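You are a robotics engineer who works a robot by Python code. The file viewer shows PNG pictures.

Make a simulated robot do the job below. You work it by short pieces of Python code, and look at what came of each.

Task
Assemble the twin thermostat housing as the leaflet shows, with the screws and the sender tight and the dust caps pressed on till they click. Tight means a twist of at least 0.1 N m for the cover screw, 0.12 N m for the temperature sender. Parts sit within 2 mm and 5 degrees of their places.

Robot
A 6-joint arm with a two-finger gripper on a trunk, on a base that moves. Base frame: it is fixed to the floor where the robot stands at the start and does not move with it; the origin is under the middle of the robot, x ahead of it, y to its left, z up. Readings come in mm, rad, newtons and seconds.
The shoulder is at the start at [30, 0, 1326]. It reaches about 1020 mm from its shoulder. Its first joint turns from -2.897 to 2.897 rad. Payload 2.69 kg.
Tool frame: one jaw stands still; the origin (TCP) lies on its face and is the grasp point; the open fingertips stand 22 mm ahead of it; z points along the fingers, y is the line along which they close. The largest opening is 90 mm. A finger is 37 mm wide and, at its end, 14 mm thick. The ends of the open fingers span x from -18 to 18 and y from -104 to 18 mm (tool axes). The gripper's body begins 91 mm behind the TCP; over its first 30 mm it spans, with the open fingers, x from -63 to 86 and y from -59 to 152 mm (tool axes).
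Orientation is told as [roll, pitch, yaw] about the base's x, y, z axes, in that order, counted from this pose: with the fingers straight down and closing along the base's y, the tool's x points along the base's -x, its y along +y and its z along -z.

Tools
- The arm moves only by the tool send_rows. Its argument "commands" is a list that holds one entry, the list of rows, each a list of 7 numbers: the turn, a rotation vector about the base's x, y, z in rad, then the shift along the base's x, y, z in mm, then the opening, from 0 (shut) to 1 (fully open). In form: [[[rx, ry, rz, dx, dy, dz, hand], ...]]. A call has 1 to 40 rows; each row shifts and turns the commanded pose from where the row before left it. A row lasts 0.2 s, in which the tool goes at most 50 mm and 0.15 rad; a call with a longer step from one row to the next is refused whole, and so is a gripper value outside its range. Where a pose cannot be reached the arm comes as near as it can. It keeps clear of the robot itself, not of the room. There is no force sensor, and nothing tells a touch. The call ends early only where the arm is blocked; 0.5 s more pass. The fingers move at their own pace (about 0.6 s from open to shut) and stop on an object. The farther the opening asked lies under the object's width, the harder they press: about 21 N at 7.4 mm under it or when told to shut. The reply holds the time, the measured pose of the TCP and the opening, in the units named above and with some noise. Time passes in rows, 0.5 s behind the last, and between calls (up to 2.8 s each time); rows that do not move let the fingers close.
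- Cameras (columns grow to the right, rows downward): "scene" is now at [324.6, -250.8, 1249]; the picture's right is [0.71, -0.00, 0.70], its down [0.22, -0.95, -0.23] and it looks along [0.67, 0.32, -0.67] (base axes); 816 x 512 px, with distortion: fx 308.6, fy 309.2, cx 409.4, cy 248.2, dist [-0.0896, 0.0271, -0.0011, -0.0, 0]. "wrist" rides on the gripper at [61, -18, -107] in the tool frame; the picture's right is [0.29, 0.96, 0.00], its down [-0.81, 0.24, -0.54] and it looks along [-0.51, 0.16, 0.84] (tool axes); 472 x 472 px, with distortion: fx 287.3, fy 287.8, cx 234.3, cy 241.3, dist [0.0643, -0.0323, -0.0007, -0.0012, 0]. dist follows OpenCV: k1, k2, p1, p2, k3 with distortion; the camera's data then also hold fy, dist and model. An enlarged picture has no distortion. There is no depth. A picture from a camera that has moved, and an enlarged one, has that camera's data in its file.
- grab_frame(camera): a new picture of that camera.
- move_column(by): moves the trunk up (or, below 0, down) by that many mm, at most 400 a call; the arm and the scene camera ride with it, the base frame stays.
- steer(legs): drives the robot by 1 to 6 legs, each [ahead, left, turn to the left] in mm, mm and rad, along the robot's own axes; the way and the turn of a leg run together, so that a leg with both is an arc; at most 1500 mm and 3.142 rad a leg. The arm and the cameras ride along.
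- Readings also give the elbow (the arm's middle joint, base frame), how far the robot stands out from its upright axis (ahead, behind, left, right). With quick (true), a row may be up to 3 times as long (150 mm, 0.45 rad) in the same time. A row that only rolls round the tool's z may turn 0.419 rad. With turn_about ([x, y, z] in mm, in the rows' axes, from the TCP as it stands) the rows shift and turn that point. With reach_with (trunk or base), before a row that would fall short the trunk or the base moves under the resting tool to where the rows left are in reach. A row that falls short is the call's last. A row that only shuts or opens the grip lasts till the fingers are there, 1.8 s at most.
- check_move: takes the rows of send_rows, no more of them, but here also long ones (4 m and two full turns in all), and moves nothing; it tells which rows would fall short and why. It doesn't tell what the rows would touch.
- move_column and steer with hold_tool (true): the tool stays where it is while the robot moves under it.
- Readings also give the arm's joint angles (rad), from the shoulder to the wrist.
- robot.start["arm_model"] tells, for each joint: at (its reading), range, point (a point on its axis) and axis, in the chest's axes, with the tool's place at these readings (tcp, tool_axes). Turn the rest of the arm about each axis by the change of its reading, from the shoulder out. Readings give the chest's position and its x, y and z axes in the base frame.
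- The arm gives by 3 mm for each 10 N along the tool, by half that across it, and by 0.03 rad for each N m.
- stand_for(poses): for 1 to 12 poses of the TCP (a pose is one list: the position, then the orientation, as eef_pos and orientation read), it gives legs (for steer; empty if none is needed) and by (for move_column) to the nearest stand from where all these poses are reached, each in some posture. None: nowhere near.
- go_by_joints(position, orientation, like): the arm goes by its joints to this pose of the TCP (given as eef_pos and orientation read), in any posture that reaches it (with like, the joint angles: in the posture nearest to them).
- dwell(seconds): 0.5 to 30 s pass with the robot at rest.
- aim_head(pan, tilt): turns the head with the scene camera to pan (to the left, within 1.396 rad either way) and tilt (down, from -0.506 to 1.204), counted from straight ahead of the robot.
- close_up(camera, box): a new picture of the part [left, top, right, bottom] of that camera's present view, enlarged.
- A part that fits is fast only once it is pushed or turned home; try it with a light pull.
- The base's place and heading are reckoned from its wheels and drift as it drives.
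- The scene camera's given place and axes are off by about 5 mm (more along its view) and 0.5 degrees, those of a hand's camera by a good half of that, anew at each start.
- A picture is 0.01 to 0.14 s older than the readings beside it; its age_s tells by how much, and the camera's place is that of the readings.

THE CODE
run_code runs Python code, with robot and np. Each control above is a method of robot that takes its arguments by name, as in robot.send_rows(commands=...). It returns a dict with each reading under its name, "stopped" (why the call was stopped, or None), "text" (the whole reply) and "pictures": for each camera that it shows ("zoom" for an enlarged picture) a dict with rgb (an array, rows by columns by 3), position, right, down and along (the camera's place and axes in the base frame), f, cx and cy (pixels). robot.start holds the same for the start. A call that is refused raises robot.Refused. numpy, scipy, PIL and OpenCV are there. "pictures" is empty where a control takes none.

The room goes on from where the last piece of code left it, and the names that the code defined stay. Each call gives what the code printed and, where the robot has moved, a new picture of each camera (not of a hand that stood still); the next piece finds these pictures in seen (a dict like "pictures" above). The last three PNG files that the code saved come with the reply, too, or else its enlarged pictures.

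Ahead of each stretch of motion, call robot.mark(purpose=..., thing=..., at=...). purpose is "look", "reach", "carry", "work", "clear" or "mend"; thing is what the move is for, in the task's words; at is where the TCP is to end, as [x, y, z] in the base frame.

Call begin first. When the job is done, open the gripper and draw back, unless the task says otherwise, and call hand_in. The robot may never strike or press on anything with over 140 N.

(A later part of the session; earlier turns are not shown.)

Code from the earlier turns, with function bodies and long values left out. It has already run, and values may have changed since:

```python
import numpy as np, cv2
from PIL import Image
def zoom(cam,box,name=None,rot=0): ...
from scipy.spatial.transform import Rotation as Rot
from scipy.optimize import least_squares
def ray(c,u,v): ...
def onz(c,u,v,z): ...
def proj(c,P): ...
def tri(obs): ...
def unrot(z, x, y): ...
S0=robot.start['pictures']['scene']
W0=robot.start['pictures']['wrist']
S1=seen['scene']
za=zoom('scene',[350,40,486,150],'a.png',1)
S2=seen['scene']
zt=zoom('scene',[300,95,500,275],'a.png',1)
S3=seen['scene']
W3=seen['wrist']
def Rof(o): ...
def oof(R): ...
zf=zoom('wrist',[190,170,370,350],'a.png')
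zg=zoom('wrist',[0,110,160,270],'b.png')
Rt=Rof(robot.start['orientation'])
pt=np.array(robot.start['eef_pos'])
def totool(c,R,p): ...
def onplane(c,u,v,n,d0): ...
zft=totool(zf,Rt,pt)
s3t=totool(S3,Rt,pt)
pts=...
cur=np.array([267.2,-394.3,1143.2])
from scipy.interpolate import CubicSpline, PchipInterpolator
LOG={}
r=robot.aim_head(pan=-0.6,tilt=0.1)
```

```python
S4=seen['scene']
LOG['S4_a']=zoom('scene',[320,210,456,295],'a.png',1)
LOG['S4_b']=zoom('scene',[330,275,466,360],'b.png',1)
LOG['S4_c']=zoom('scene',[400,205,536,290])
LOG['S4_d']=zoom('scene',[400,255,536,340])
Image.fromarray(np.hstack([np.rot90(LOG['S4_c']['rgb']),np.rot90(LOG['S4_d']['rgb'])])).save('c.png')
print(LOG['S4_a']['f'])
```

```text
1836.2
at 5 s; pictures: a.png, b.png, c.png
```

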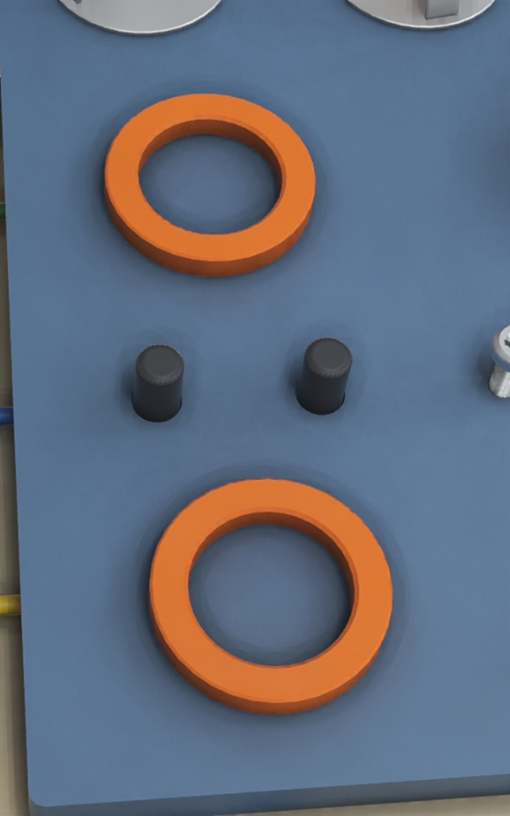

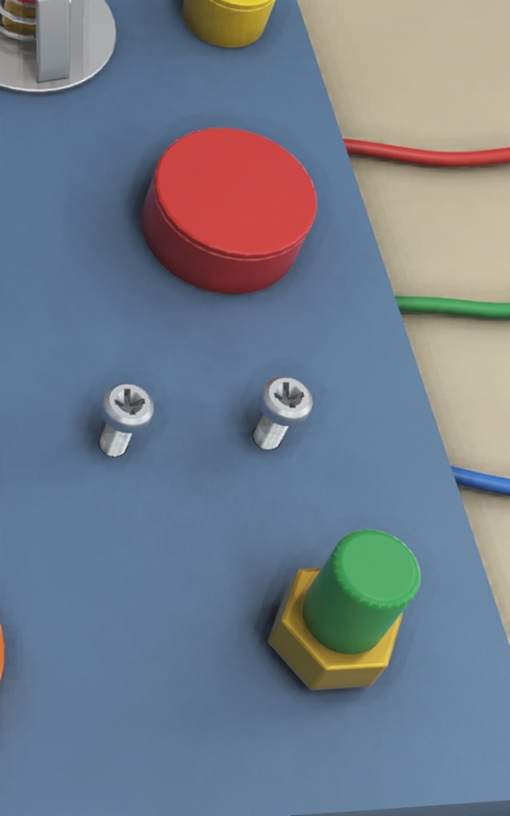

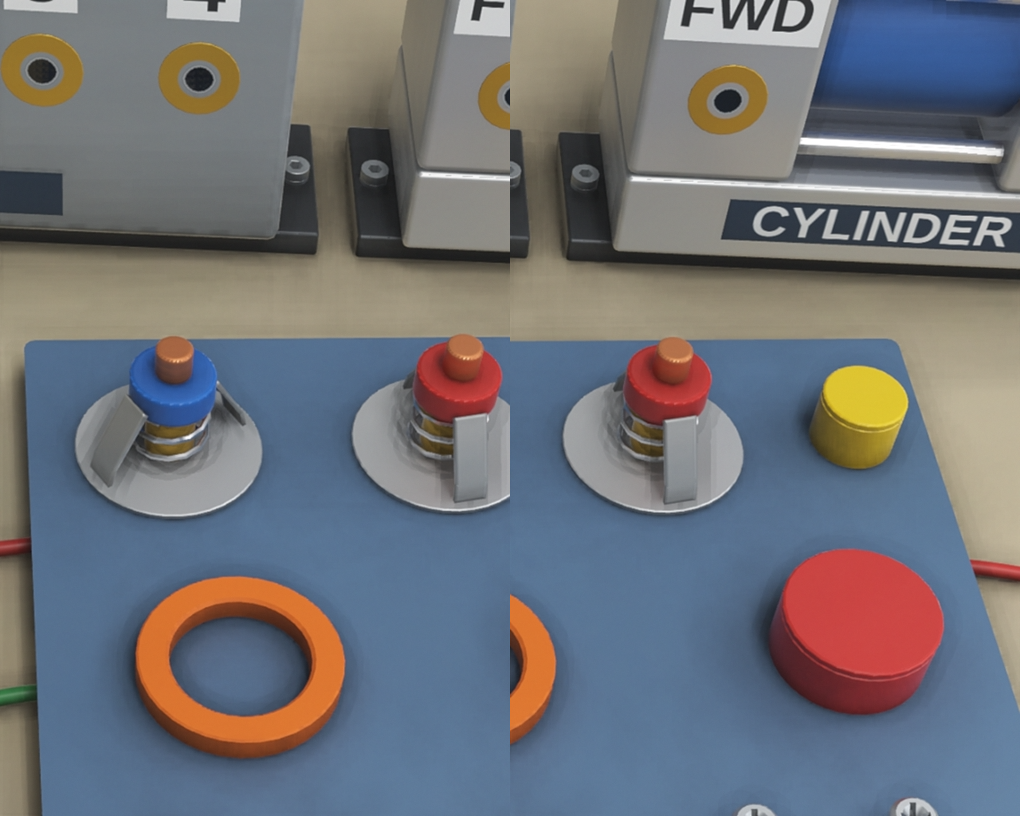

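```python
class St: pass
st=St(); st.p=np.array(robot.start['eef_pos'],float); st.R=Rof([0,0.0,0]); st.R=Rof(robot.start['orientation']); st.g=1.0; st.last=r
HIST=[]
def Ryaw(y): return Rof([0,0,y])
def G(w): return float(np.clip(w/90.,0,1))
def send(rows,**kw):
    r=robot.send_rows(commands=[[list(map(float,x)) for x in rows]],**kw)
    st.last=r; st.mp=np.array(r['eef_pos']); st.mR=Rof(r['orientation'])
    if r['stopped']:
        print('STOPPED',r['stopped']); st.p=st.mp.copy(); st.R=st.mR.copy()
    HIST.append((st.p.copy(),st.R.copy(),st.g,{k:v for k,v in r.items() if k!='pictures'}))
    return r
def rows_from(poses):
    rows=[];p,R=st.p.copy(),st.R.copy()
    for q,Q,g in poses:
        rows.append([*Rot.from_matrix(Q@R.T).as_rotvec(),*(q-p),g]);p,R=np.array(q,float),Q
    return rows
def run(poses,quiet=False,**kw):
    for i in range(0,len(poses),40):
        ch=poses[i:i+40];rows=rows_from(ch)
        st.p,st.R,st.g=np.array(ch[-1][0],float),ch[-1][1],ch[-1][2]
        r=send(rows,**kw)
        if r['stopped']: break
    if not quiet: rep()
    return r
def rep():
    r=st.last
    print('t',r['time'],'cmd',st.p,np.round(oof(st.R),3).tolist(),'meas',r['eef_pos'],r['orientation'],'err',st.mp-st.p,'w',r['width'],'chest',r['chest position'],'J',r['joint angles'])
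def plan(wps,v=42.,w=0.13,ease=2,start=None):
    """wps: list of (pos,R,grip); smooth path from commanded pose; v mm/row, w rad/row"""
    s0=start or (st.p,st.R,st.g)
    W=[s0]+[(np.array(a,float),b,c) for a,b,c in wps]
    P=np.array([x[0] for x in W]);RV=[np.zeros(3)]
    for a,b in zip(W[:-1],W[1:]): RV.append(RV[-1]+Rot.from_matrix(b[1]@a[1].T).as_rotvec())
    RV=np.array(RV);Gs=np.array([x[2] for x in W])
    d=np.maximum(np.maximum(np.linalg.norm(np.diff(P,axis=0),axis=1)/v,np.linalg.norm(np.diff(RV,axis=0),axis=1)/w),1e-3)
    s=np.r_[0,np.cumsum(d)]
    fp=PchipInterpolator(s,P);fr=PchipInterpolator(s,RV)
    ss=np.linspace(0,s[-1],600)
    c=np.r_[0,np.cumsum(np.maximum(np.linalg.norm(np.diff(fp(ss),axis=0),axis=1)/v,np.linalg.norm(np.diff(fr(ss),axis=0),axis=1)/w)+1e-9)]
    n=int(np.ceil(c[-1]+ease*0.99));n=max(n,1)
    k=np.arange(n)+0.5
    sp=np.minimum(1,np.minimum(k,n-k)/ease) if ease else np.ones(n)
    u=np.interp(np.cumsum(sp)/sp.sum()*c[-1],c,ss)
    out=[(fp(x),Rot.from_rotvec(fr(x)).as_matrix()@s0[1],float(np.interp(x,s,Gs))) for x in u]
    out[-1]=W[-1]
    return out
def check(poses):
    for i in range(0,1):
        return robot.check_move(commands=[[list(map(float,x)) for x in rows_from(poses[:40])]])['text']
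SHOTS={}
def snap(name,cam='wrist',box=None,save=None,rot=0):
    if box is None: c=robot.grab_frame(camera=cam)['pictures'][cam]
    else: c=robot.close_up(camera=cam,box=[float(b) for b in box])['pictures']['zoom']
    c=dict(c);c['tp']=st.mp.copy();c['tR']=st.mR.copy();c['cam']=cam;c['cp']=st.p.copy();c['cR']=st.R.copy();c['w']=st.last['width']
    SHOTS[name]=c
    if save: Image.fromarray(np.rot90(c['rgb'],rot)).save(save)
    return c
P=plan([((370,-405,1075),Ryaw(0.1),0.7),((465,-365,1025),Ryaw(0.785),G(30))])
print(len(P),check(P))
robot.mark(purpose='reach',thing='first dowel pin',at=[522,-311,908])
r=run(P)
```

```text
11 every row is in reach
t 9.2 cmd [ 465. -365. 1025.] [0.0, 0.0, 0.785] meas [464.6, -364.3, 1026.1] [0.001, -0.001, 0.785] err [-0.4  0.7  1.1] w 29.6 chest [2.3, -2.9, 1326.0] J [0.7, 0.853, 0.0, 1.731, 0.003, 0.555, -1.487]
at 9 s; pictures: scene, wrist
```

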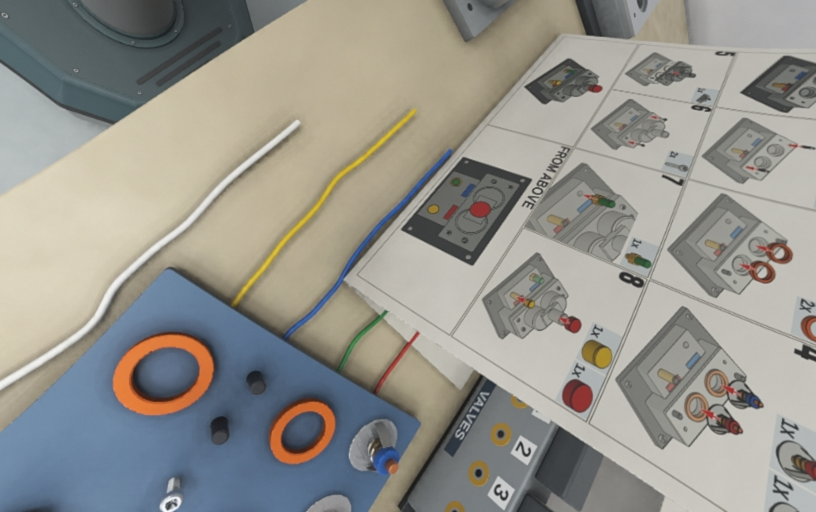

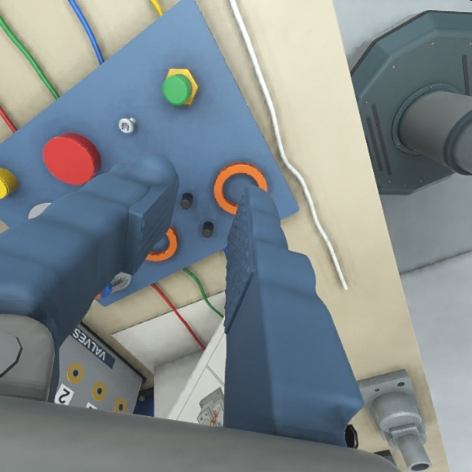

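```python
print(st.last['text'])
for k in('scene','wrist'):
    c=snap('m1_'+k,k);t=totool(c,st.mR,st.mp)
    print(k,c['position'],t['position'],np.round(t['right'],4).tolist(),np.round(t['along'],4).tolist())
for n,c in [('S0',S0),('S1',S1),('S2',S2),('S3',S3),('S4',S4)]:
    t=totool(c,Rof([0.001,0.003,0]),np.array([267.2,-394.3,1143.2]));print(n,t['position'],np.round(t['right'],4).tolist(),np.round(t['along'],4).tolist())
```

```text
time: 9.2
eef_pos: [464.6, -364.3, 1026.1]
orientation: [0.001, -0.001, 0.785]
width: 29.6
joint angles: [0.7, 0.853, 0.0, 1.731, 0.003, 0.555, -1.487]
elbow: [285.3, -213.9, 1564.6]
joints allow a turn about the tool's z of: [4.363, -1.396]
trunk travel left (down, up): [-395.0, 145.0]
robot x, y, heading: [-2.8, 1.8, -0.004]
stands out: [527.0, 270.0, 270.0, 445.0]
chest position: [2.3, -2.9, 1326.0]
chest axes: [[1.0, 0.0, -0.0028], [0.0, 1.0, 0.002], [0.0028, -0.002, 1.0]]
head pan, tilt: [-0.6, 0.099]
scene [ 427.8 -251.7 1110.1] [-53.64 105.75 -83.84] [-0.8253, -0.0012, -0.5648] [-0.562, -0.098, 0.8214]
wrist [ 434.5 -421.1 1132. ] [  61.33  -18.8  -105.98] [0.2863, 0.9582, -0.0016] [-0.5126, 0.1545, 0.8447]
S0 [ -57.08  143.61 -105.83] [-0.7078, 0.0001, -0.7064] [-0.6696, 0.3185, 0.6709]
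S1 [ -40.19  156.5  -104.86] [-0.8241, -0.0004, -0.5665] [-0.4977, 0.4781, 0.7237]
S2 [-55.05  81.28 -83.28] [-0.8242, -0.0004, -0.5664] [-0.5321, -0.3418, 0.7747]
S3 [ -9.07  44.48 -77.58] [-0.9948, 0.0, -0.1015] [-0.0744, -0.6805, 0.7289]
S4 [-54.45 105.48 -83.96] [-0.825, -0.0004, -0.5651] [-0.5623, -0.0984, 0.821]
at 9 s; pictures: none, as the robot has not moved
```

```python
import time
def tiles(stop,cam,nx=3,ny=3,region=None):
    W,H=(472,472) if cam=='wrist' else (816,512)
    x0,y0,x1,y1=region or (0,0,W,H)
    for i in range(nx):
        for j in range(ny):
            c=snap(f'{stop}_{cam}_{i}{j}',cam,[x0+(x1-x0)*i/nx,y0+(y1-y0)*j/ny,x0+(x1-x0)*(i+1)/nx,y0+(y1-y0)*(j+1)/ny]);c['stop']=stop
def zat(name,cam,P,size=None,save=None,full=None,rot=0):
    """zoom around base-frame point"""
    c=full or robot.grab_frame(camera=cam)['pictures'][cam]
    u,v=proj(c,P)[0]
    W,H=(472,472) if cam=='wrist' else (816,512)
    s=size or W/6; t=s*H/W
    u=np.clip(u,s/2,W-s/2);v=np.clip(v,t/2,H-t/2)
    c=snap(name,cam,[u-s/2,v-t/2,u+s/2,v+t/2],save,rot);c['stop']=name.split('_')[0];return c
t0=time.time()
tiles('m1','wrist');tiles('m1','scene')
print(time.time()-t0)
zat('m1_fa','scene',[455,-364,1004]); 
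snap('m1_fing','wrist',[110,130,300,320],'a.png')
zat('m1_leafabove','scene',[560,-100,915],save='b.png')
snap('m1_cover','wrist',[350,360,462,472],'c.png');
```

```text
24.17618465423584
at 9 s; pictures: a.png, b.png, c.png
```

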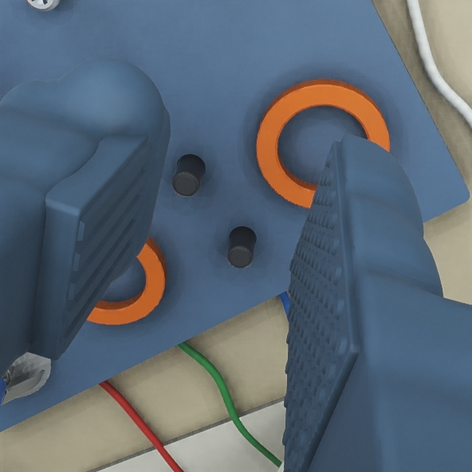

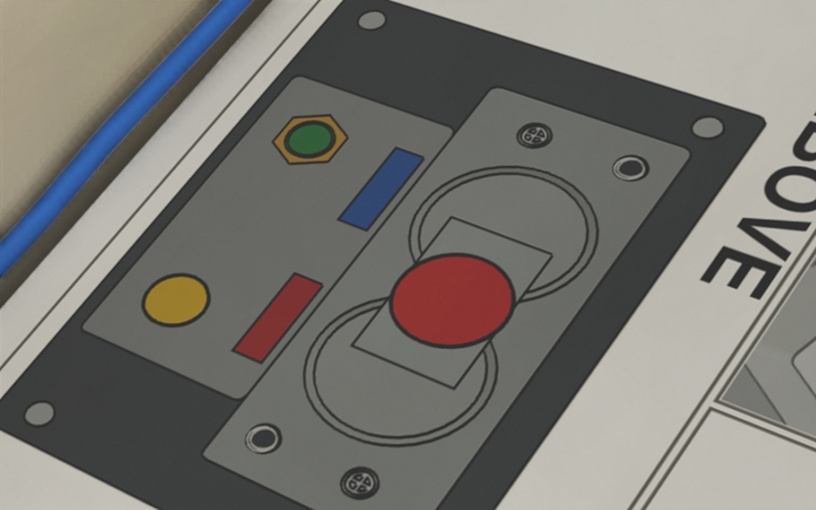

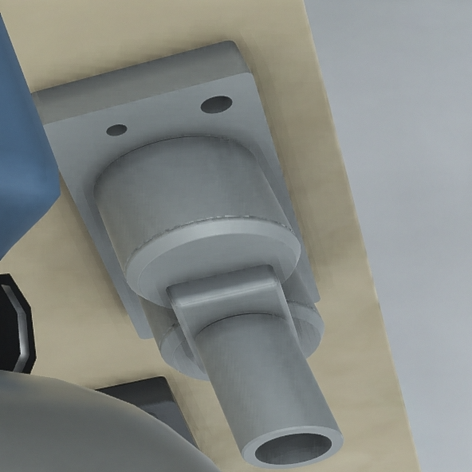

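```python
a=snap('m1_f1','wrist',[105,145,225,275]);b=snap('m1_f2','wrist',[205,175,305,275]);c=snap('m1_f3','wrist',[0,130,236,420])
def up(im,k=2): return cv2.resize(im,None,fx=k,fy=k,interpolation=cv2.INTER_CUBIC)
def gam(im,g=0.6): return (255*(im/255.)**g).astype(np.uint8)
Image.fromarray(up(gam(a['rgb']))).save('a.png');Image.fromarray(up(gam(b['rgb']))).save('b.png');Image.fromarray(up(gam(c['rgb']))).save('c.png')
```

```text
at 9 s; pictures: a.png, b.png, c.png
```

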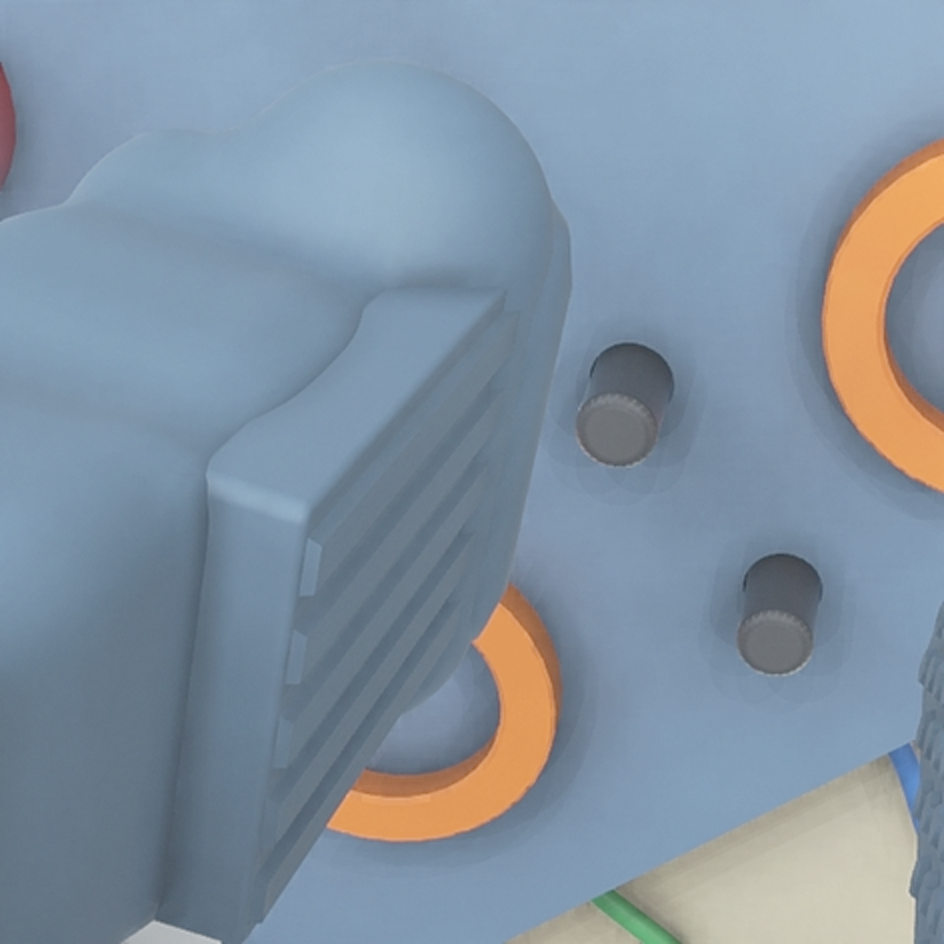

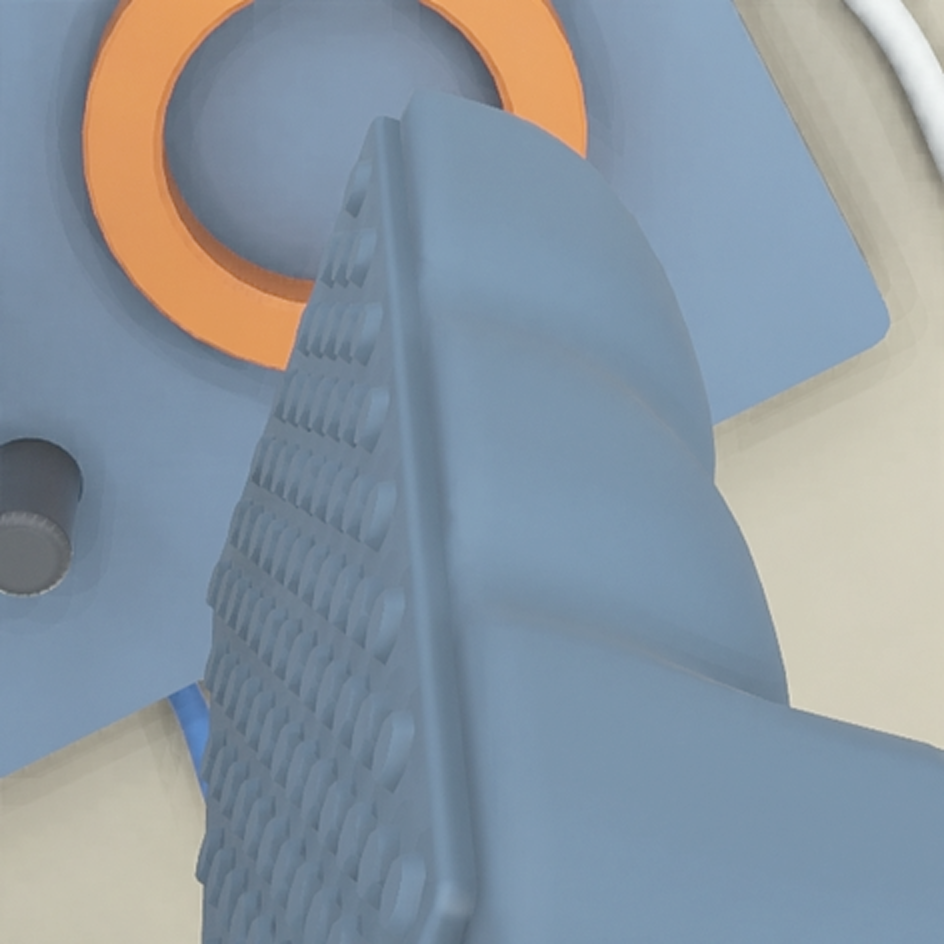

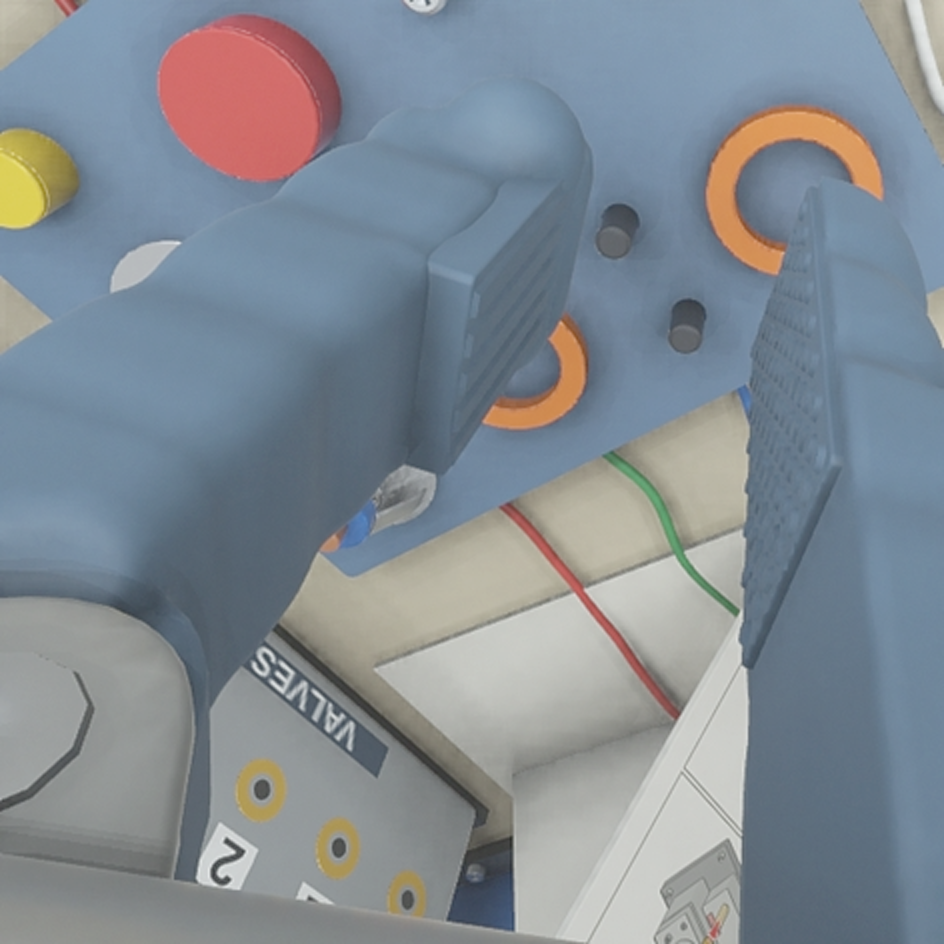

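```python
def T(c): return totool(c,c['tR'],c['tp'])
def sym(c1,uv1,c2,uv2):
    f=lambda p:np.r_[proj(c1,p)[0]-uv1,proj(c2,p*[-1,1,1])[0]-uv2]
    s=least_squares(f,[12,-10,-20.]);return s.x,s.fun
a,b,c=T(SHOTS['m1_f1']),T(SHOTS['m1_f2']),T(SHOTS['m1_f3'])
print('mov pad back',sym(c,np.array([472,280])/2,c,np.array([447,470])/2))
print('mov pad back outer',sym(c,np.array([430,265])/2,c,np.array([408,462])/2))
print('fix pad back',sym(c,np.array([833,465])/2,c,np.array([746,665])/2))
print('fix pad tip',sym(b,np.array([378,120])/2,b,np.array([225,560])/2))
for x in (10,12,14):
    print(x,'mov pad front near',onplane(a,503/2,293/2,[1,0,0],x),'back near',onplane(a,305/2,520/2,[1,0,0],x),'fix tip',onplane(b,378/2,120/2,[1,0,0],x),'fix back',onplane(b,440/2,915/2,[1,0,0],x))
for x in (0,5,8):
    print(x,[onplane(a,u/2,v/2,[1,0,0],x) for u,v in [(380,62),(500,110),(555,205),(570,260)]])
for x in (18,24,30): print('hinge',x,onplane(c,0,730/2,[1,0,0],x))
zg_=totool(zg,Rof([0.001,0.003,0]),np.array([267.2,-394.3,1143.2]))
Image.fromarray(up(gam(zg['rgb']))).save('a.png')
```

```text
mov pad back (array([ 12.24, -34.5 , -23.59]), array([ 0.58,  0.08, -0.66, -0.1 ]))
mov pad back outer (array([ 12.55, -38.7 , -23.33]), array([ 0.24,  0.03, -0.27, -0.03]))
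fix pad back (array([ 13.47,   0.82, -41.05]), array([-0.58, -0.25,  0.68,  0.29]))
fix pad tip (array([13.45,  0.91, 22.57]), array([-1.01, -0.34,  1.11,  0.37]))
10 mov pad front near [ 10.   -31.72   9.77] back near [ 10.   -35.12 -20.52] fix tip [10.    2.43 31.79] fix back [ 10.     2.17 -36.5 ]
12 mov pad front near [ 12.   -31.21   5.26] back near [ 12.   -34.48 -23.85] fix tip [12.    1.6  26.42] fix back [ 12.     1.36 -39.21]
14 mov pad front near [ 14.   -30.71   0.75] back near [ 14.   -33.85 -27.18] fix tip [14.    0.78 21.06] fix back [ 14.     0.54 -41.91]
0 [array([  0.  , -51.97,  71.37]), array([  0.  , -41.23,  68.13]), array([  0.  , -33.7 ,  50.86]), array([  0.  , -30.96,  41.18])]
5 [array([  5.  , -49.26,  56.91]), array([  5.  , -39.4 ,  53.94]), array([  5.  , -32.48,  38.08]), array([  5.  , -29.97,  29.18])]
8 [array([  8.  , -47.64,  48.24]), array([  8.  , -38.3 ,  45.42]), array([  8.  , -31.75,  30.41]), array([  8.  , -29.37,  21.98])]
hinge 18 [ 18.   -40.65 -79.76]
hinge 24 [ 24.   -37.62 -83.39]
hinge 30 [ 30.   -34.6  -87.02]
at 9 s; pictures: a.png
```

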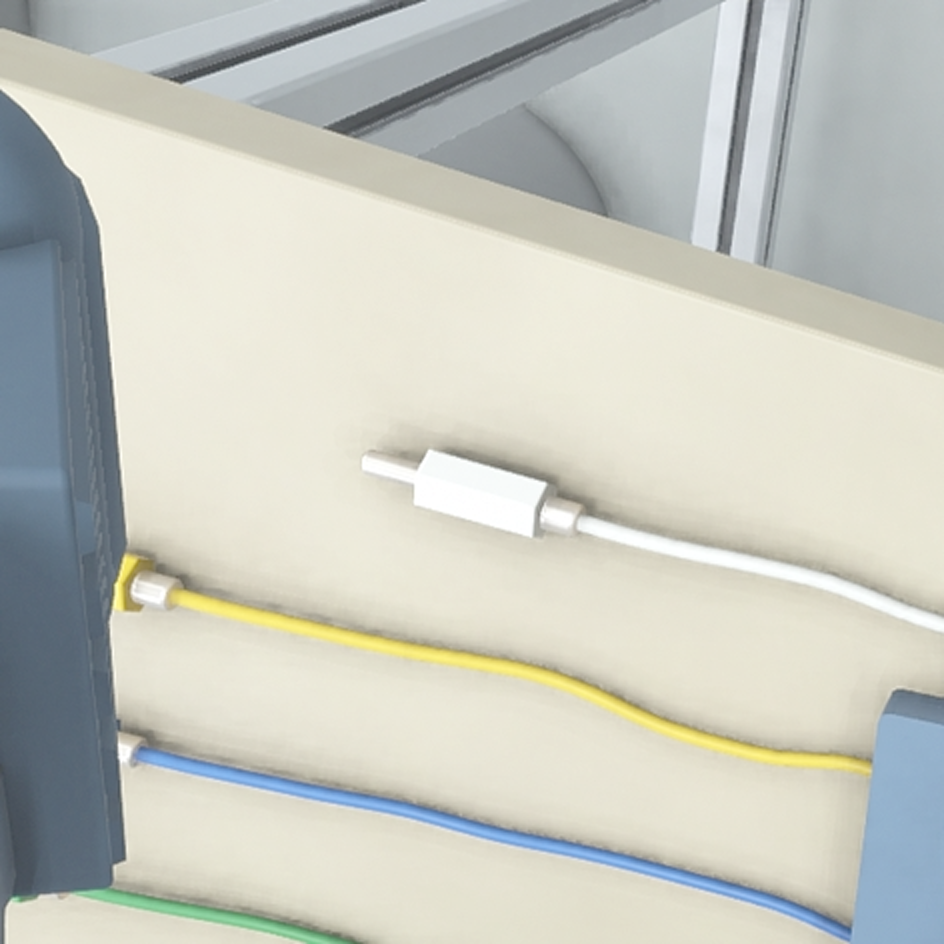

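```python
print('open back',sym(zg_,np.array([65,470])/2,zg_,np.array([113,890])/2))
print('open back near',onplane(zg_,65/2,470/2,[1,0,0],12.3),'front near',onplane(zg_,55/2,243/2,[1,0,0],12.3))
print('30 back near',onplane(a,305/2,520/2,[1,0,0],12.3),'front near',onplane(a,503/2,293/2,[1,0,0],12.3))
# scene camera view of the fingers in S3
Image.fromarray(gam(S3['rgb'],0.45)).save('a.png')
Image.fromarray(up(gam(W3['rgb'],0.6))).save('b.png')
```

```text
open back (array([ 12.67, -69.23, -31.89]), array([-0.02,  0.  ,  0.02, -0.  ]))
open back near [ 12.3  -69.61 -31.31] front near [ 12.3  -84.05  -8.01]
30 back near [ 12.3  -34.39 -24.35] front near [ 12.3  -31.14   4.58]
at 9 s; pictures: a.png, b.png
```

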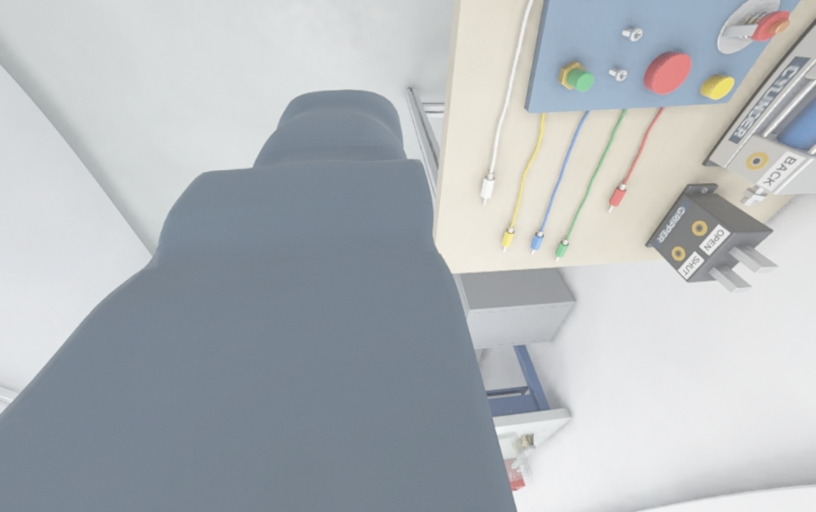

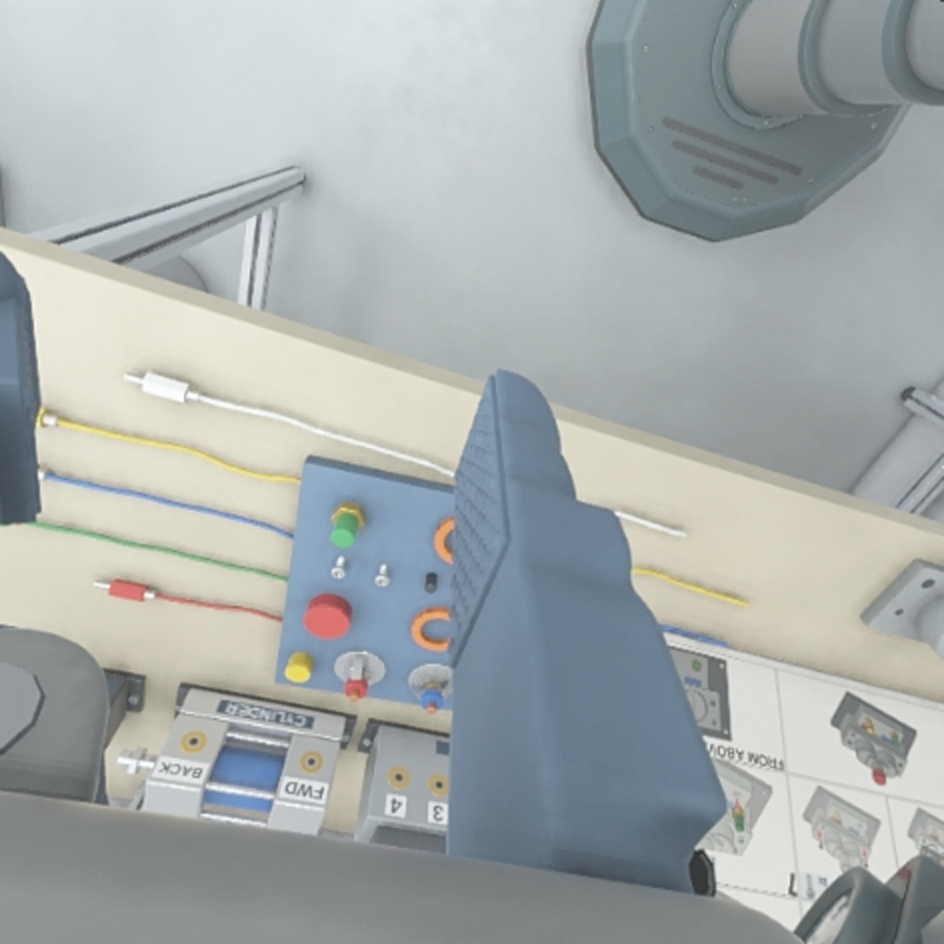

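```python
robot.mark(purpose='look',thing='first dowel pin',at=[465,-365,1025])
r=robot.aim_head(pan=-0.55,tilt=0.55)
st.last=r;st.mp=np.array(r['eef_pos']);st.mR=Rof(r['orientation']);rep()
c=snap('m1b_scene','scene');t=T(c);print(t['position'],proj(t,[[0,0,22],[0,-37,16]]))
snap('m1b_f','scene',[20,130,260,330]);Image.fromarray(gam(SHOTS['m1b_f']['rgb'])).save('a.png')
```

```text
t 10.5 cmd [ 465. -365. 1025.] [0.0, 0.0, 0.785] meas [464.7, -364.4, 1026.0] [0.003, -0.001, 0.785] err [-0.3  0.6  1. ] w 29.6 chest [2.4, -3.0, 1326.0] J [0.7, 0.853, 0.0, 1.731, 0.003, 0.557, -1.487]
[-48.28  62.78 -83.36] [[ 94.68 312.96]
 [148.36 399.83]]
at 11 s; pictures: scene, wrist, a.png
```

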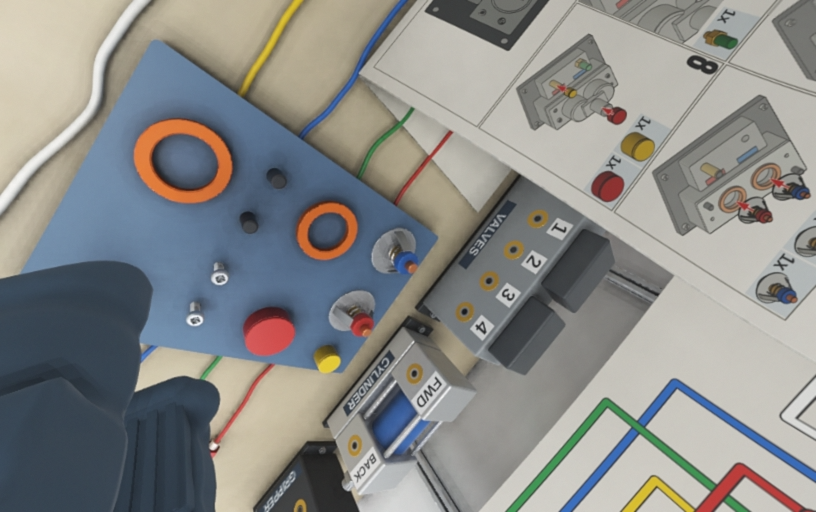

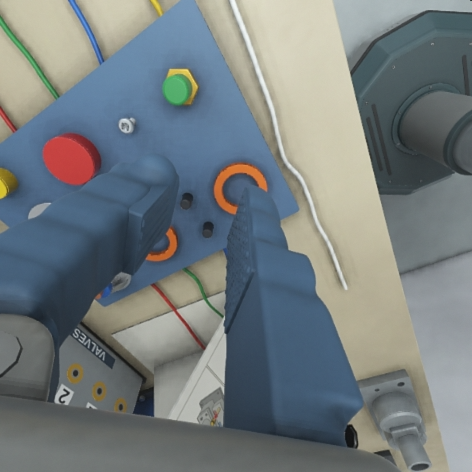

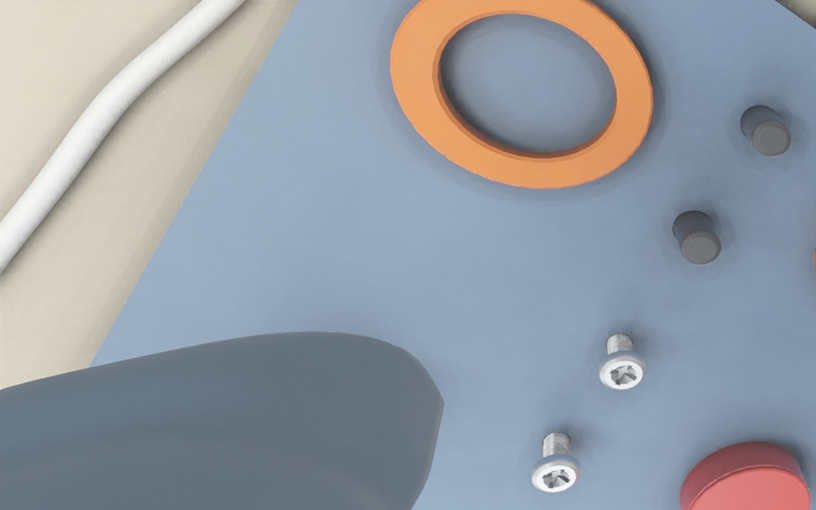

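```python
snap('m1b_f','scene',[0,240,300,512]);Image.fromarray(gam(SHOTS['m1b_f']['rgb'],0.45)).save('a.png')
tiles('m1b','scene',3,3,(100,0,816,512))
tiles('m1b','wrist',3,3,(0,40,300,340))
for k in('scene','wrist'):
    c=snap('m1b_'+k,k);t=T(c)
    print(k,c['position'],t['position'],np.round(t['right'],4).tolist(),np.round(t['along'],4).tolist())
```

```text
scene [ 454.6 -286.1 1109.6] [-48.28  62.78 -83.36] [-0.852, -0.0003, -0.5237] [-0.4464, -0.5221, 0.7267]
wrist [ 434.6 -421.2 1131.9] [  61.33  -18.59 -106.02] [0.2863, 0.9582, -0.0002] [-0.5125, 0.1532, 0.8449]
at 11 s; pictures: a.png
```

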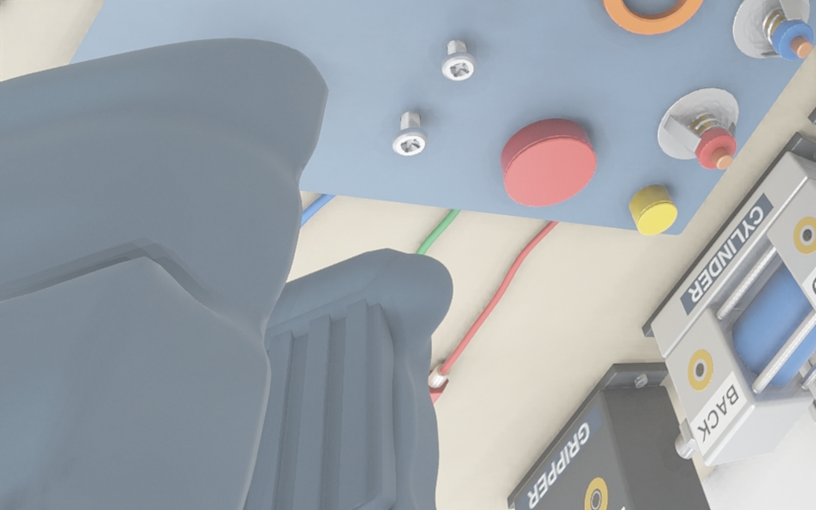

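```python
for n in('m1_wrist','m1b_wrist','m1_scene','m1b_scene'):
    c=SHOTS[n];print(n,c['position'].tolist(),c['right'].tolist(),c['along'].tolist())
def shift(a,b,box):
    x0,y0,x1,y1=box
    A=cv2.cvtColor(a,cv2.COLOR_RGB2GRAY)[y0:y1,x0:x1].astype(np.float32);B=cv2.cvtColor(b,cv2.COLOR_RGB2GRAY)[y0:y1,x0:x1].astype(np.float32)
    w=np.eye(2,3,dtype=np.float32)
    cc,w=cv2.findTransformECC(A,B,w,cv2.MOTION_TRANSLATION,(3,100,1e-6),None,3);return w[:,2],cc
print(shift(SHOTS['m1_wrist']['rgb'],SHOTS['m1b_wrist']['rgb'],(40,50,290,150)))
P0=np.array([[500,-400,885.]])
print(proj(SHOTS['m1b_wrist'],P0)-proj(SHOTS['m1_wrist'],P0))
print(shift(W0['rgb'],W3['rgb'],(40,180,220,400)));P0=np.array([[560,-420,885.]]);print(proj(W3,P0)-proj(W0,P0))
print({k:(v if k!='pictures' else None) for k,v in st.last.items() if k!='text'})
```

```text
m1_wrist [434.5, -421.1, 1132.0] [-0.8798, 0.4755, 0.0023] [0.2534, 0.4728, -0.844]
m1b_wrist [434.6, -421.2, 1131.9] [-0.8798, 0.4754, 0.0028] [0.253, 0.473, -0.8439]
m1_scene [427.8, -251.7, 1110.1] [0.5846, 0.5817, 0.5656] [0.4668, 0.3291, -0.8209]
m1b_scene [454.6, -286.1, 1109.6] [0.6036, 0.6005, 0.5245] [0.6838, -0.0517, -0.7278]
(array([-0.  , -0.02], dtype=float32), 0.9994696767113966)
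[[-0.01  0.03]]
(array([-0.17,  0.38], dtype=float32), 0.9946083365548603)
[[-0.15  0.29]]
{'stopped': None, 'time': 10.5, 'eef_pos': [464.7, -364.4, 1026.0], 'orientation': [0.003, -0.001, 0.785], 'width': 29.6, 'joint angles': [0.7, 0.853, 0.0, 1.731, 0.003, 0.557, -1.487], 'elbow': [285.3, -213.9, 1564.6], 'trunk travel left (down, up)': [-395.0, 145.0], 'robot x, y, heading': [-2.8, 1.8, -0.004], 'stands out': [528.0, 270.0, 270.0, 445.0], 'chest position': [2.4, -3.0, 1326.0], 'chest axes': [[1.0, 0.0, -0.0029], [0.0, 1.0, 0.0021], [0.0029, -0.0021, 1.0]], 'head pan, tilt': [-0.55, 0.55], 'pictures': None}
at 11 s; pictures: none, as the robot has not moved
```

```python
from scipy.ndimage import map_coordinates, gaussian_filter
TH=np.linspace(0,2*np.pi,180,endpoint=False);CS=np.c_[np.cos(TH),np.sin(TH),0*TH]
def f_or(im): im=im.astype(float);return (im[...,0]-im[...,2])
def f_gr(im): im=im.astype(float);return (im[...,1]-0.5*im[...,2]-0.5*im[...,0])*2
def f_dark(im): im=im.astype(float);return -im.mean(2)*2
def f_nb(im): im=im.astype(float);return (im[...,0]-im[...,2])*2
def f_lt(im): return -f_dark(im)
def camM(c): return np.array([c['right'],c['down'],c['along']]).T
def mkcam(c,p,M):
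    d={k:c[k] for k in('f','cx','cy','fy','dist','rgb') if k in c};d['position']=p;d['right'],d['down'],d['along']=M.T;return d
def ortho(M): u,s,v=np.linalg.svd(M);return u@v
def circ_support(c,circs,N):
    """exact support of projected horizontal (or given axis) circles in directions N (pinhole zoom pictures)"""
    M=camM(c);K=np.array([[c['f'],0,c['cx']],[0,c.get('fy',c['f']),c['cy']],[0,0,1]]);best=None
    for cc in circs:
        C=np.array(cc[:3],float);r=cc[3];e1,e2=(np.array([1.,0,0]),np.array([0,1.,0])) if len(cc)<5 else cc[4]
        H=K@M.T@np.c_[e1*r,e2*r,C-c['position']];D=H@np.diag([1,1,-1.])@H.T;D=D/-D[2,2]
        ctr=-D[:2,2];S=D[:2,:2]+np.outer(ctr,ctr)
        SN=N@S;q=np.sqrt(np.maximum((SN*N).sum(1),1e-12));h=N@ctr+q;pt=ctr+SN/q[:,None]
        if best is None: best=[h,pt]
        else: m=h>best[0];best[0]=np.where(m,h,best[0]);best[1]=np.where(m[:,None],pt,best[1])
    return best
NA=np.c_[np.cos(TH[::2]),np.sin(TH[::2])]
def edges(c,circs,fn,k=5,search=0,thr=4,N=NA,minn=12,sig=1.0):
    h,pt=circ_support(c,circs,N);Hh,Ww=c['rgb'].shape[:2]
    if ((pt[:,0]>-search)&(pt[:,0]<Ww+search)&(pt[:,1]>-search)&(pt[:,1]<Hh+search)).sum()<minn: return None
    if (np.array(circs[0][:3])-c['position'])@c['along']<30: return None
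    F=gaussian_filter(fn(c['rgb']),sig)
    if search:
        Fs=gaussian_filter(F,2);gy,gx=np.gradient(Fs);best=(0,0,0)
        sh=np.arange(-search,search+1,2);DX,DY=np.meshgrid(sh,sh);sc=np.zeros(DX.shape)
        for p,n in zip(pt,N):
            co=[p[1]+DY,p[0]+DX];sc+=np.clip(-(map_coordinates(gx,co,order=0)*n[0]+map_coordinates(gy,co,order=0)*n[1]),-5,8)
        i=np.argmax(sc);pt=pt+[DX.flat[i],DY.flat[i]]
        if sc.flat[i]/len(N)<1.0: return None
    t=np.arange(-k,k+.01,.25);X=pt[:,None,:]+t[None,:,None]*N[:,None,:]
    ok=(X[...,0].min(1)>2)&(X[...,0].max(1)<Ww-3)&(X[...,1].min(1)>2)&(X[...,1].max(1)<Hh-3)
    pr=map_coordinates(F,[X[...,1],X[...,0]],order=3,mode='nearest');g=-np.gradient(pr,.25,axis=1)
    i=g.argmax(1);ok&=(g.max(1)>thr)&(i>0)&(i<len(t)-1)
    if ok.sum()<minn: return None
    return X[np.arange(len(N)),i][ok],N[ok]
# nominal mount of the wrist camera in the tool frame
WP0=np.array([61.,-18.8,-106.3]);WM0=ortho(np.array([[0.2865,0.9581,-0.0005],[-0.8090,0.2422,-0.5355],[-0.5130,0.1540,0.8445]]).T)
def tool_from_wrist(c):
    R=ortho(camM(c))@WM0.T;return np.array(c['position'])-R@WP0,R
OBJ={ # params, circles function, colour function
 'ringA':([478,-332,886,25.,5.],lambda q:[(q[0],q[1],q[2],q[3]),(q[0],q[1],q[2]-q[4],q[3])],f_or),
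 'ringB':([582,-325,886,25.,5.],lambda q:[(q[0],q[1],q[2],q[3]),(q[0],q[1],q[2]-q[4],q[3])],f_or),
 'red':([594,-425,894,20.,14.],lambda q:[(q[0],q[1],q[2],q[3]),(q[0],q[1],q[2]-q[4],q[3])],f_or),
 'yel':([667,-439,894,11.,14.],lambda q:[(q[0],q[1],q[2],q[3]),(q[0],q[1],q[2]-q[4],q[3])],f_or),
 'd1':([526.5,-311.6,895,5.,14.],lambda q:[(q[0],q[1],q[2],q[3]-0.8),(q[0],q[1],q[2]-0.8,q[3]),(q[0],q[1],q[2]-q[4],q[3]+0.2)],f_dark),
 'd2':([527.7,-347.8,895,5.,14.],lambda q:[(q[0],q[1],q[2],q[3]-0.8),(q[0],q[1],q[2]-0.8,q[3]),(q[0],q[1],q[2]-q[4],q[3]+0.2)],f_dark)}
PAR={k:np.array(v[0],float) for k,v in OBJ.items()}
for n in LOG:
    SHOTS['m0'+n]=dict(LOG[n],stop='m0',cam='wrist' if n[0]=='W' else 'scene',head=n[:2])
for n,c in SHOTS.items():
    if n.startswith('m1_'): c['head']='S4b';c['stop']='m1'
    if n.startswith('m1b_'): c['head']='H';c['stop']='m1b'
STOP={'m0':tool_from_wrist(W3),'m1':tool_from_wrist(SHOTS['m1_wrist']),'m1b':tool_from_wrist(SHOTS['m1b_wrist'])}
def draw(c,circsets,pts=None,k=1):
    im=up(c['rgb'],k).copy()
    for cs in circsets:
        h,pt=circ_support(c,cs,np.c_[np.cos(TH),np.sin(TH)])
        cv2.polylines(im,[np.round(((pt+.5)*k-.5)*16).astype(np.int32)],True,(0,255,0),1,cv2.LINE_AA,4)
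    if pts is not None:
        for p in pts: cv2.circle(im,tuple(np.round(((np.array(p)+.5)*k-.5)).astype(int)),1,(255,0,255),-1)
    return im
OBS=[]
for n,c in SHOTS.items():
    if 'dist' in c or 'stop' not in c: continue
    for k in OBJ:
        e=edges(c,OBJ[k][1](PAR[k]),OBJ[k][2],k=8,search=int(c['f']*0.025),minn=40)
        if e is not None: OBS.append((n,k,*e))
for o in OBS: print(o[0],o[1],len(o[2]),end='; ')
```

```text
m1_wrist_01 red 41; m1_wrist_11 ringA 67; m1_wrist_11 d1 90; m1_wrist_11 d2 90; m1_scene_02 d1 90; m1_scene_02 d2 76; m1_scene_12 ringB 87; m1_fing ringA 67; m1_fing ringB 41; m1_fing d1 90; m1_fing d2 90; m1_f1 d1 90; m1_f1 d2 90; m1_f2 d1 55; m1_f3 ringA 69; m1_f3 ringB 41; m1_f3 red 75; m1_f3 yel 47; m1_f3 d1 90; m1_f3 d2 90; m1b_f red 90; m1b_f yel 90; m1b_scene_01 ringB 69; m1b_scene_01 red 61; m1b_scene_01 d1 68; m1b_scene_01 d2 77; m1b_scene_02 yel 90; m1b_scene_11 ringB 51; m1b_scene_12 yel 77; m1b_wrist_11 d2 90; m1b_wrist_21 ringA 67; m1b_wrist_21 d1 84; m0S3_a red 90; m0S3_b red 85; m0S3_b yel 90; m0W3_a red 60; m0W3_a d2 42; m0W3_b ringB 54; m0W3_b red 90; m0W3_b yel 90; m0W3_b d1 45; m0W3_b d2 90; m0W3_c ringB 53; m0W3_c red 42; m0W3_c d1 63; m0W3_c d2 90; m0S4_a ringA 87; m0S4_a ringB 88; m0S4_a d1 90; m0S4_a d2 90; m0S4_b red 90; m0S4_b yel 44; m0S4_c ringB 88; m0S4_d red 90; m0S4_d yel 90;
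at 11 s; pictures: none, as the robot has not moved
```

```python
P=plan([((515,-315,975),Ryaw(np.pi/2),G(20))])
print(len(P),check(P))
robot.mark(purpose='reach',thing='first dowel pin',at=[521,-311,905])
r=run(P)
def newstop(s):
    w=snap(s+'_wrist','wrist');c=snap(s+'_scene','scene');w['stop']=c['stop']=s;c['head']='H';STOP[s]=tool_from_wrist(w)
    print(s,'tool by camera',STOP[s][0],np.round(oof(STOP[s][1]),4).tolist(),'reading-cam',st.mp-STOP[s][0],'cmd-cam',st.p-STOP[s][0])
    return w,c
def zobj(s,cam,name,P,rad):
    full=SHOTS[s+'_'+cam];d=(np.array(P)-full['position'])@full['along']
    if d<20: return None
    W,H=(472,472) if cam=='wrist' else (816,512);u,v=proj(full,P)[0]
    if not(-10<u<W+10 and -10<v<H+10): return None
    rr=np.linalg.norm(np.array(P)-full['position'])
    size=min(W,max(W/6,2.2*rad*full['f']*rr/d**2*W/H))
    c=zat(f'{s}_{cam}_{name}',cam,P,size,full=full);c['head']='H';return c
w,c=newstop('m2')
for cam in('wrist','scene'):
    for k in OBJ: zobj('m2',cam,k,PAR[k][:3]-[0,0,PAR[k][4]/2],PAR[k][3]+10)
```

```text
9 every row is in reach
t 12.9 cmd [ 515. -315.  975.] [0.0, 0.0, 1.571] meas [514.7, -313.4, 976.1] [0.003, -0.002, 1.574] err [-0.3  1.6  1.1] w 20.2 chest [4.3, -2.8, 1325.4] J [0.574, 0.967, 0.0, 1.665, 0.0, 0.51, -2.149]
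m2 tool by camera [ 512.83 -314.51  976.69] [0.0042, -0.0018, 1.5761] reading-cam [ 1.87  1.11 -0.59] cmd-cam [ 2.17 -0.49 -1.69]
at 13 s; pictures: scene, wrist, 116_zoom.png, 117_zoom.png, 118_zoom.png
```

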